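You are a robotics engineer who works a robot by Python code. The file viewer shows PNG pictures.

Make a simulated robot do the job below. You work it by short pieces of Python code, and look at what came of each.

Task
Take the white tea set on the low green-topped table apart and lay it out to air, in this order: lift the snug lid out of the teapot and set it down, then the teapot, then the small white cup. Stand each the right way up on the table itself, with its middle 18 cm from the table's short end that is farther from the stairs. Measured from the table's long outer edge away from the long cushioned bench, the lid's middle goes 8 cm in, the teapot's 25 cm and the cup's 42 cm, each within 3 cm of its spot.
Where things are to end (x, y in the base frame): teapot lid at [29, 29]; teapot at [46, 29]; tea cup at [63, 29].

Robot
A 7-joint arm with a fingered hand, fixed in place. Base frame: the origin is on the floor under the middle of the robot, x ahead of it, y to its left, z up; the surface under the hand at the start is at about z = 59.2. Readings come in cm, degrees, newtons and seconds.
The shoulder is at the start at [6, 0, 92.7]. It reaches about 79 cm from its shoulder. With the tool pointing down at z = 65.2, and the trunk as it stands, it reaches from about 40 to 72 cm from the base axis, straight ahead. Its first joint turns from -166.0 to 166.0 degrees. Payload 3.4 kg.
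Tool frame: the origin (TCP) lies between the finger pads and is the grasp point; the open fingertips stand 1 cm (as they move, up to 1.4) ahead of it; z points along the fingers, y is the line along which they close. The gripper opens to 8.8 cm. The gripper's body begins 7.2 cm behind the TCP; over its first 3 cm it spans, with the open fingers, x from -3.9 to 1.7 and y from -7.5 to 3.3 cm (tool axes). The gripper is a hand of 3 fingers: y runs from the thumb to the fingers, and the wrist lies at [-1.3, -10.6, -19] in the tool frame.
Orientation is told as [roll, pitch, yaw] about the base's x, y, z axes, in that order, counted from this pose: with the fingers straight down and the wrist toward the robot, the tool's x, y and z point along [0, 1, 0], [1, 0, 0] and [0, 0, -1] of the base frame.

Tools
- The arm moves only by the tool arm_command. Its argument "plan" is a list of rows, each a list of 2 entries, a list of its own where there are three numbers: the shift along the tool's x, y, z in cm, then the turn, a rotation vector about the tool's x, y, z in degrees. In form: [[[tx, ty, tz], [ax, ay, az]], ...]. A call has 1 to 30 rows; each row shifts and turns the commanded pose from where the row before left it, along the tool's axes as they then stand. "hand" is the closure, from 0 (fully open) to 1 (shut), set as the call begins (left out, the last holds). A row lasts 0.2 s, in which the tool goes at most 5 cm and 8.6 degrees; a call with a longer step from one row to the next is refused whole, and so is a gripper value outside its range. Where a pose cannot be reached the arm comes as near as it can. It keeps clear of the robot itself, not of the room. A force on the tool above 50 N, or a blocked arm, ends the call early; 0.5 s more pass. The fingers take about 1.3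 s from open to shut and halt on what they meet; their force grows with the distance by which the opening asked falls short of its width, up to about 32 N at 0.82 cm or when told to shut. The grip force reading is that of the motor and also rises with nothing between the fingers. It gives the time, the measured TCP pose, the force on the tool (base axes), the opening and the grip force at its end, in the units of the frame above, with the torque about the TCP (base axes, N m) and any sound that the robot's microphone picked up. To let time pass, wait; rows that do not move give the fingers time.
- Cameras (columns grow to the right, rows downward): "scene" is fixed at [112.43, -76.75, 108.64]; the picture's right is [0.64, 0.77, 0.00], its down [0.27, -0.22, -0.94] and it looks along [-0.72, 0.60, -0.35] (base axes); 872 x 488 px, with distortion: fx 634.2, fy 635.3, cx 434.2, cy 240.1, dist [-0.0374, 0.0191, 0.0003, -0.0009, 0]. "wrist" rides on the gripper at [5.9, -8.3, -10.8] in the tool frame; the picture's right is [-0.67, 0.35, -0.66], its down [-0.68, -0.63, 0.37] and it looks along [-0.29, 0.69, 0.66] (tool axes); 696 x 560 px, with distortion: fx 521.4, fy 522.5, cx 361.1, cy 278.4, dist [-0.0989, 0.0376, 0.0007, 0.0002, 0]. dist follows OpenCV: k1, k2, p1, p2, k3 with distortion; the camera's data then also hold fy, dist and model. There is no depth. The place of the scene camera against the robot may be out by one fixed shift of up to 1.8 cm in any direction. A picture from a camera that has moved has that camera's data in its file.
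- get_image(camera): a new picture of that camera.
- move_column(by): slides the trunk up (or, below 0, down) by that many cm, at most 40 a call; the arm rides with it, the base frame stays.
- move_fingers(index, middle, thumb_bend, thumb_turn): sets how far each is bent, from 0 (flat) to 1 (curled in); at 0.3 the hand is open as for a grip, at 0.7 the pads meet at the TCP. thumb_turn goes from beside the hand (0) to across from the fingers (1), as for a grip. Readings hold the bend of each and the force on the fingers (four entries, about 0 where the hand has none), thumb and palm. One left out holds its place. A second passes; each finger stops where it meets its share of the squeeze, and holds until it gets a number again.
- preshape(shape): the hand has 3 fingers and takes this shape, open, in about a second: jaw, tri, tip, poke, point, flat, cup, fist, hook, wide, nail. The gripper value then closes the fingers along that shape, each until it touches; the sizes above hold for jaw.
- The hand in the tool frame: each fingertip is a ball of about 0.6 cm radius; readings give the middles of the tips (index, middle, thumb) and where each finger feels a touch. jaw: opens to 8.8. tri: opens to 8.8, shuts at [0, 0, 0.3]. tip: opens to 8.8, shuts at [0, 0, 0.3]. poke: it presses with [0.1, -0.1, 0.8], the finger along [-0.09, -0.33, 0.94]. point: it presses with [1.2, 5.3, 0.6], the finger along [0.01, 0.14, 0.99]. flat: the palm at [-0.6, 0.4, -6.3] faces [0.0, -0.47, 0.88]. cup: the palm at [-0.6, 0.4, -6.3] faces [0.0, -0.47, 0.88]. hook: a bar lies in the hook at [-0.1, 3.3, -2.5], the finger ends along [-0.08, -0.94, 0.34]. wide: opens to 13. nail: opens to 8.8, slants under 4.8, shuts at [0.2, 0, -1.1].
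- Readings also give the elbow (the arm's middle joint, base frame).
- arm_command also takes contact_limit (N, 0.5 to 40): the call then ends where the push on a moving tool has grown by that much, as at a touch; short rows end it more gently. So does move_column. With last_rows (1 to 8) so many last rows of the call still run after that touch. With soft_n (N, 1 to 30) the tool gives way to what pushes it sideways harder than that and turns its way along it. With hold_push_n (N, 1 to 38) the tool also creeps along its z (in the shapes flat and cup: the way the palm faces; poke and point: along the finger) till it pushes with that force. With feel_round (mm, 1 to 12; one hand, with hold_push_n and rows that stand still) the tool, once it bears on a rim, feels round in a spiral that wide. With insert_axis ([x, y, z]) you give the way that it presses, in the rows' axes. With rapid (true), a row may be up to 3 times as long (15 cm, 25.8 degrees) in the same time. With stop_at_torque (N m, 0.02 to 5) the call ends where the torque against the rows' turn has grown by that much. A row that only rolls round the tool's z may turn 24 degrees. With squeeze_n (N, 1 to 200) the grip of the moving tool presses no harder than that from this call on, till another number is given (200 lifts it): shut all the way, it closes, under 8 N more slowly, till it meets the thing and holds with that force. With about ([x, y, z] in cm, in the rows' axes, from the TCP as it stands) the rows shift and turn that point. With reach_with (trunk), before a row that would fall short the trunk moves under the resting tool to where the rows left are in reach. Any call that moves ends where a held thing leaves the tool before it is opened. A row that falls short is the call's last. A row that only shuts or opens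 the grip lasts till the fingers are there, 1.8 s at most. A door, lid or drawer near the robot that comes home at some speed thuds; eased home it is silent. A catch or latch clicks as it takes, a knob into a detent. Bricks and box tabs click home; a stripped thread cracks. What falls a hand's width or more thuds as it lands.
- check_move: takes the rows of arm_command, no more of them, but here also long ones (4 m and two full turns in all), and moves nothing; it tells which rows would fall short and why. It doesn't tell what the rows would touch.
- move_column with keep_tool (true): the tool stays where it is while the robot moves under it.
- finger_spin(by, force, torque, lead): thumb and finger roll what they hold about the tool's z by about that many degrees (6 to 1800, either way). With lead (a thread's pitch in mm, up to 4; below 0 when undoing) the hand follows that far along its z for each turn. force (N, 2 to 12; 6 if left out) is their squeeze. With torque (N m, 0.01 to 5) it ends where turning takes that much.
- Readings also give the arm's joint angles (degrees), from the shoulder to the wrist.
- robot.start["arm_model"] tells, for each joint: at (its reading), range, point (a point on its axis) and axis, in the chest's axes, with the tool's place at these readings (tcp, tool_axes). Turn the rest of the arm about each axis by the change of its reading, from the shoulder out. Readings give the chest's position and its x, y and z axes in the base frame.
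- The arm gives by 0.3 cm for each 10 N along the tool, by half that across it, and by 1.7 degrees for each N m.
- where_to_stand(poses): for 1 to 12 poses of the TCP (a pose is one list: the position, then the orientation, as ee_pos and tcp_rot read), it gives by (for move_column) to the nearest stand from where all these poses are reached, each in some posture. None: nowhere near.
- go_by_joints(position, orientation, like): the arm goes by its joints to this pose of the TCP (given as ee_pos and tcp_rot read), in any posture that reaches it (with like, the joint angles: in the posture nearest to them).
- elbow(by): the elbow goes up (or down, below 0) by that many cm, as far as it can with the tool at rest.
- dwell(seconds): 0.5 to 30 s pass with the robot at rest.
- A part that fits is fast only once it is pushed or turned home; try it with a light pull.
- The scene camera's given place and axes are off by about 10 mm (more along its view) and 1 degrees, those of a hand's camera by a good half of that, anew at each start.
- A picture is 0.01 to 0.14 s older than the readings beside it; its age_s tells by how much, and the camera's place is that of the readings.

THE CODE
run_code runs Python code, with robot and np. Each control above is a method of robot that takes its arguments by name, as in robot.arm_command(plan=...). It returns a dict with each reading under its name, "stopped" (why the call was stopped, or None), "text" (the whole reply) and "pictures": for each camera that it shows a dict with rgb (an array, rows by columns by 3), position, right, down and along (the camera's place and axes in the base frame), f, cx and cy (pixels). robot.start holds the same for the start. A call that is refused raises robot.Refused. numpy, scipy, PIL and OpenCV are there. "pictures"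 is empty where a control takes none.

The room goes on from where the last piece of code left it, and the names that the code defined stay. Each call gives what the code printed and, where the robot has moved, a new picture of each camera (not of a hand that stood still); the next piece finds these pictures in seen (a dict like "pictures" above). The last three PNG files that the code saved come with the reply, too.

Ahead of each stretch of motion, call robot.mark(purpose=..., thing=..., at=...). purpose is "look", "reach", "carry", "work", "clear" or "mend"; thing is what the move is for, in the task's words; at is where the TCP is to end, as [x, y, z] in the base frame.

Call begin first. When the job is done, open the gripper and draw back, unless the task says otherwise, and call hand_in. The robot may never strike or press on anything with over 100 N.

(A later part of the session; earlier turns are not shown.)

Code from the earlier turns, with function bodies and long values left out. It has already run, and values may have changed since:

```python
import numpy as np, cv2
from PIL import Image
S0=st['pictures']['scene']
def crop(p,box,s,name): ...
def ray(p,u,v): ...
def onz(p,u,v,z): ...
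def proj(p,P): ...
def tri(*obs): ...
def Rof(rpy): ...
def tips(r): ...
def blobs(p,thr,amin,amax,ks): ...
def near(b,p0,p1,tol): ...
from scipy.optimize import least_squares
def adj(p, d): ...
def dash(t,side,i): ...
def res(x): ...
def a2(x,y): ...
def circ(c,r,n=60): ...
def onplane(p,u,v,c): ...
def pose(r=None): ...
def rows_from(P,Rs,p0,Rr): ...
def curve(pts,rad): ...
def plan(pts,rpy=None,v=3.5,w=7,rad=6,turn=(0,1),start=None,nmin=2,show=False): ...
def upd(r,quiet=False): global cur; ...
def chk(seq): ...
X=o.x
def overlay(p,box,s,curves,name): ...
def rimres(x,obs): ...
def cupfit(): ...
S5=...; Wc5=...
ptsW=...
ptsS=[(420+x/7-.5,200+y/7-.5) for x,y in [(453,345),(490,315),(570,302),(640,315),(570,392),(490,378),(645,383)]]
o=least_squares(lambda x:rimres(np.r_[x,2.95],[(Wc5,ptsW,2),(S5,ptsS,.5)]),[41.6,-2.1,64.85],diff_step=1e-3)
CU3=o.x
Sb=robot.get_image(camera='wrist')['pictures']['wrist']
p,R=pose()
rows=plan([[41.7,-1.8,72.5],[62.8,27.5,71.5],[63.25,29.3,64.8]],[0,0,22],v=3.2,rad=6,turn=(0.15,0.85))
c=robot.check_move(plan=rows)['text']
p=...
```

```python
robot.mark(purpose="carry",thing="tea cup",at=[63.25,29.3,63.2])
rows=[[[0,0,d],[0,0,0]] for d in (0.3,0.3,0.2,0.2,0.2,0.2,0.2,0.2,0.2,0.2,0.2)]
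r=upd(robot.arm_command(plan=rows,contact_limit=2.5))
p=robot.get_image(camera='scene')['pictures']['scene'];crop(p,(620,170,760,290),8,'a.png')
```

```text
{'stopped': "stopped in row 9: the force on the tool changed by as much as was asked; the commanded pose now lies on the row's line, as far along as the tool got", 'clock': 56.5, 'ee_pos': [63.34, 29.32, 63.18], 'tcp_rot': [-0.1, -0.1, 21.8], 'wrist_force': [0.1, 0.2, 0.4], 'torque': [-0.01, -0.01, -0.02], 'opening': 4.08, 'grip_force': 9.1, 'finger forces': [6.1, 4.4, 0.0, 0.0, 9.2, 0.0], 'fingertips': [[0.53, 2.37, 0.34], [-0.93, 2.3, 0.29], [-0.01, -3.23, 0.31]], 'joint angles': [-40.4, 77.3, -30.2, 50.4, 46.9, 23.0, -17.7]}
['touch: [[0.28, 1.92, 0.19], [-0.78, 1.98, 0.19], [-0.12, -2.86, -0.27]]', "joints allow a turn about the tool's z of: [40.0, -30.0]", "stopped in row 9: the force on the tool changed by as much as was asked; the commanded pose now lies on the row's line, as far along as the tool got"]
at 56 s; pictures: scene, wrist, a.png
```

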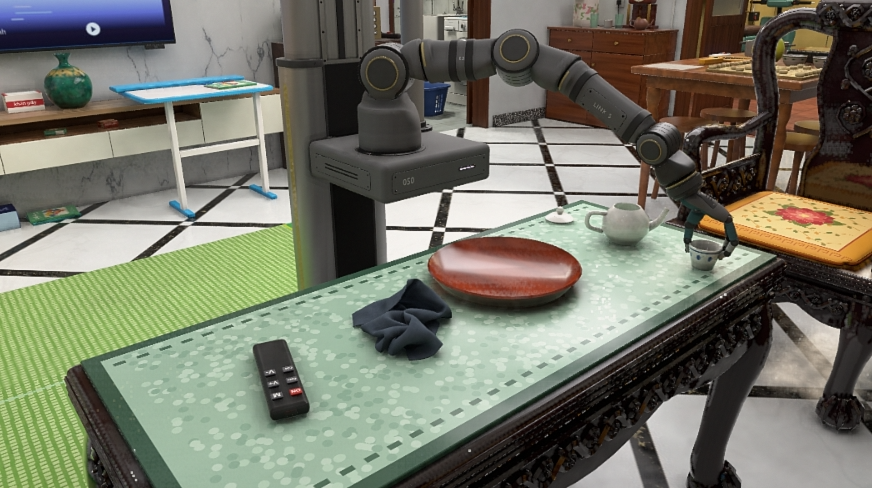

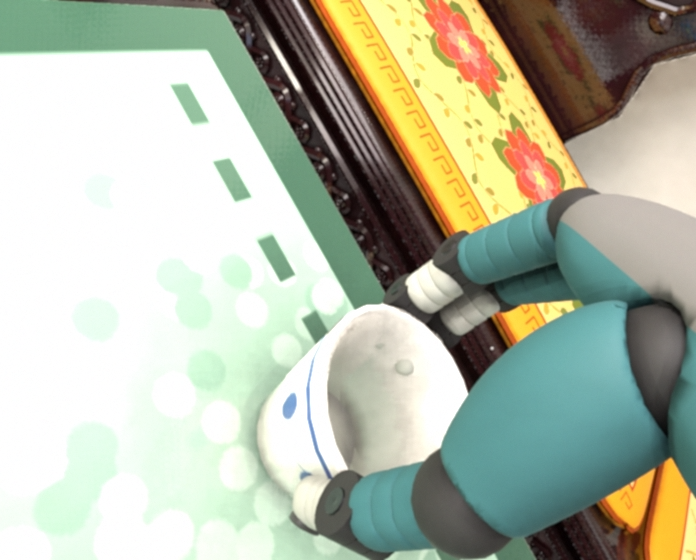

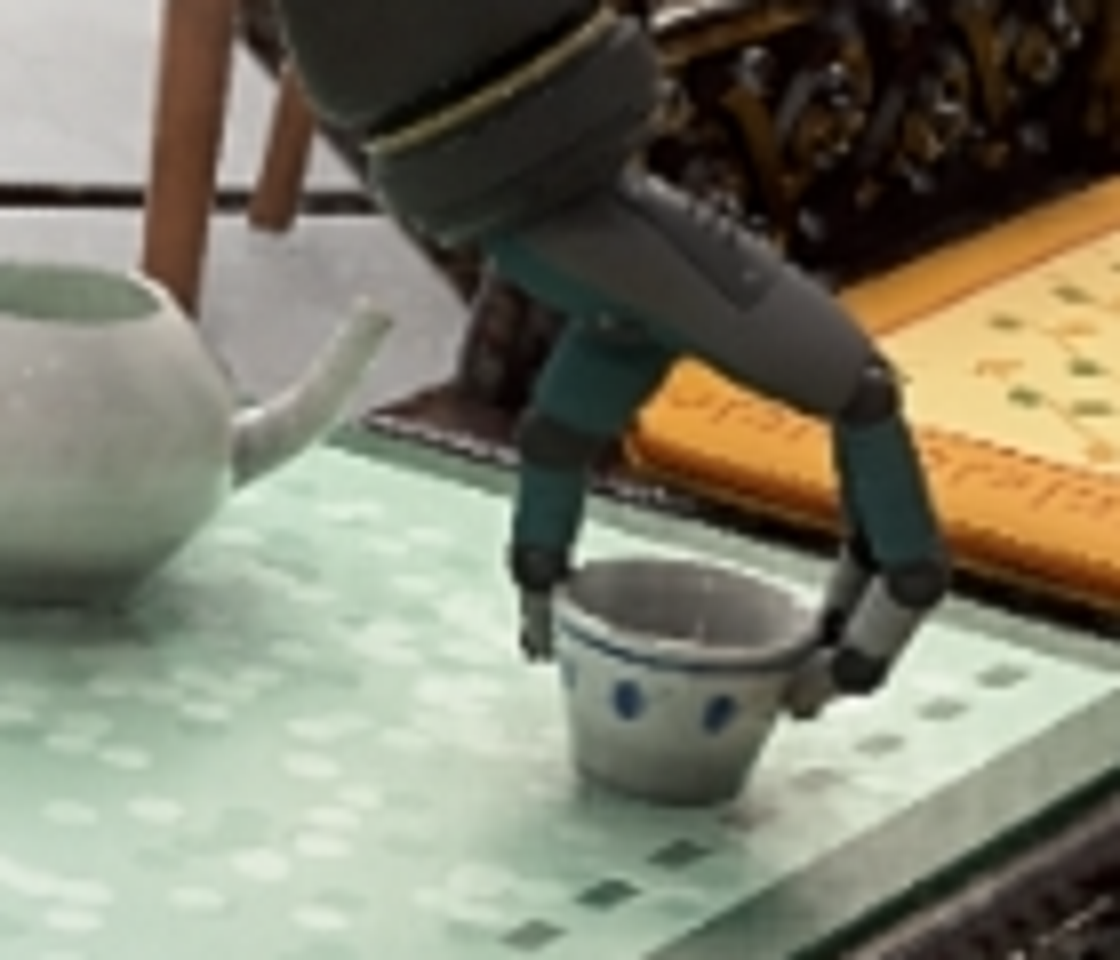

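```python
robot.mark(purpose="clear",thing="tea cup",at=[57,24,80])
r=upd(robot.arm_command(plan=[[[0,0,0],[0,0,0]]],hand=0.28))
rows=plan([[63.3,29.3,73],[57,24,81]],None,v=3,rad=5)
c=robot.check_move(plan=rows)['text'];print(len(rows),c)
if c.startswith('every'):
    r=upd(robot.arm_command(plan=rows,hand=0.0))
    SF=adj(robot.get_image(camera='scene')['pictures']['scene'],X[:6])
    cs=[circ([63,29,64.1],2.95),circ([63,29,59.7],1.8),circ([46,29,59.7],2.7),circ([46,29,67.3],2.9),circ([29,29,60.3],3.2)]
    overlay(SF,(530,180,790,300),5,cs,'a.png')
    d=np.abs(SF['rgb'].astype(int)-S0['rgb']).sum(2);Image.fromarray(np.clip(d*2,0,255).astype(np.uint8)).save('c.png')
```

```text
{'stopped': None, 'clock': 58.0, 'ee_pos': [63.42, 29.33, 63.07], 'tcp_rot': [-0.1, -0.1, 21.8], 'wrist_force': [0.6, 0.1, -0.3], 'torque': [-0.03, 0.02, -0.04], 'opening': 9.24, 'grip_force': 0.1, 'finger forces': [0.1, 0.1, 0.0, 0.0, 0.1, 0.0], 'fingertips': [[0.43, 5.27, 0.12], [-0.92, 5.27, 0.21], [0.01, -5.4, -0.02]], 'joint angles': [-40.3, 77.6, -30.3, 49.9, 46.8, 23.2, -17.4]}
['mean force: [0.1, 0.02, 0.1]', "joints allow a turn about the tool's z of: [40.0, -30.0]"]
10 every row is in reach
fingertips at the last pose, as now bent (base frame): [[61.6, 26.4, 81.0], [62.2, 25.1, 80.9], [51.9, 22.0, 81.0]]
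{'stopped': None, 'clock': 60.5, 'ee_pos': [57.02, 24.06, 80.97], 'tcp_rot': [-0.1, -0.1, 21.8], 'wrist_force': [0.1, -0.4, -0.5], 'torque': [-0.01, 0.01, -0.03], 'opening': 12.95, 'grip_force': 0.1, 'finger forces': [0.1, 0.0, 0.1, 0.0, 0.0, 0.0], 'fingertips': [[0.52, 6.96, -1.25], [-0.96, 7.16, -1.11], [-0.06, -7.04, -1.37]], 'joint angles': [-50.8, 38.0, -36.2, 87.3, 40.9, 27.1, -25.0]}
["joints allow a turn about the tool's z of: [90.0, -80.0]"]
at 60 s; pictures: scene, wrist, a.png, c.png
```

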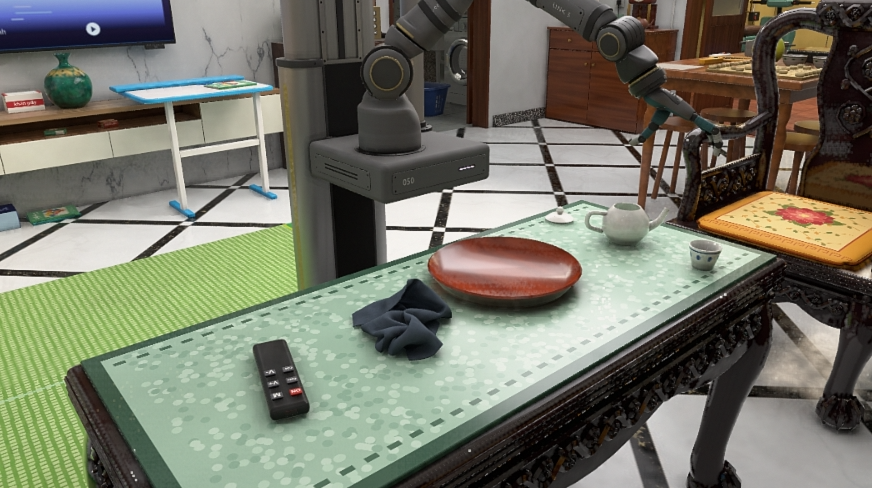

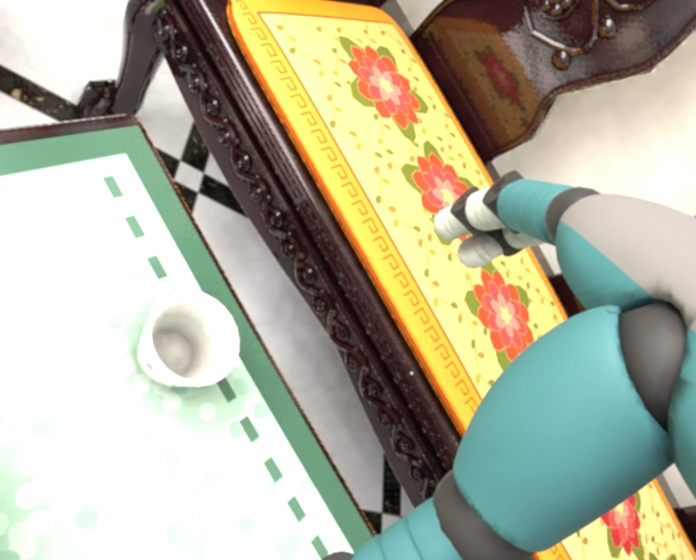

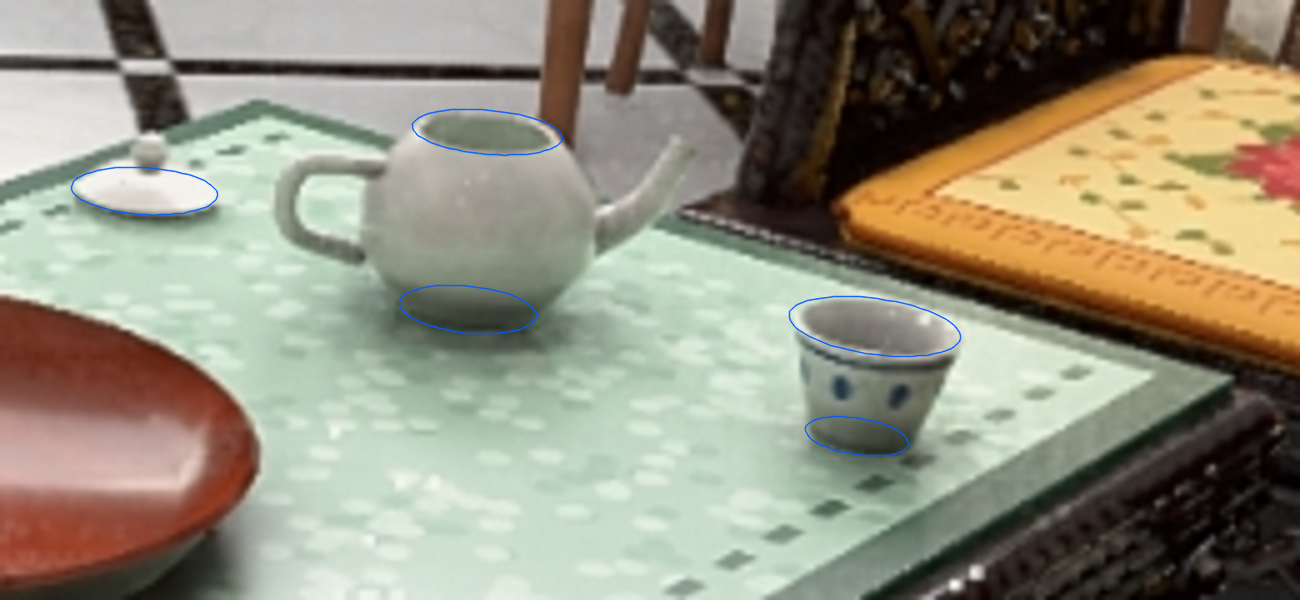

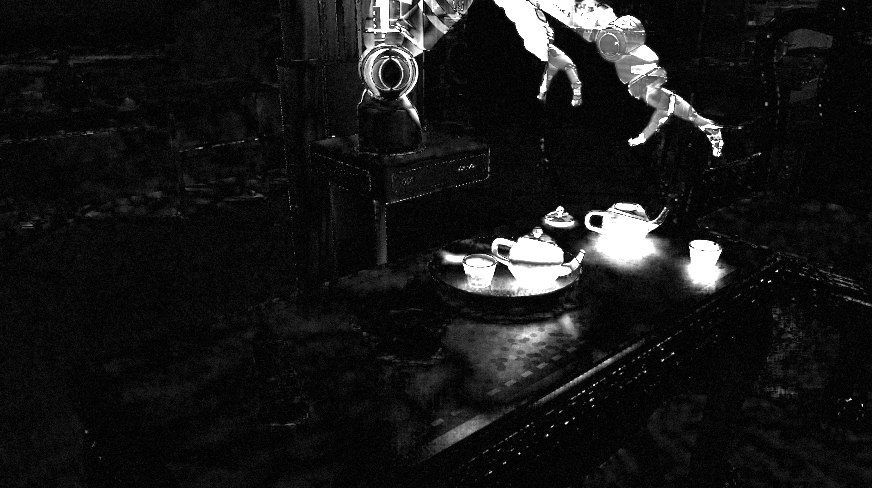

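Request:
hand_in()

```text
Handed in.
```

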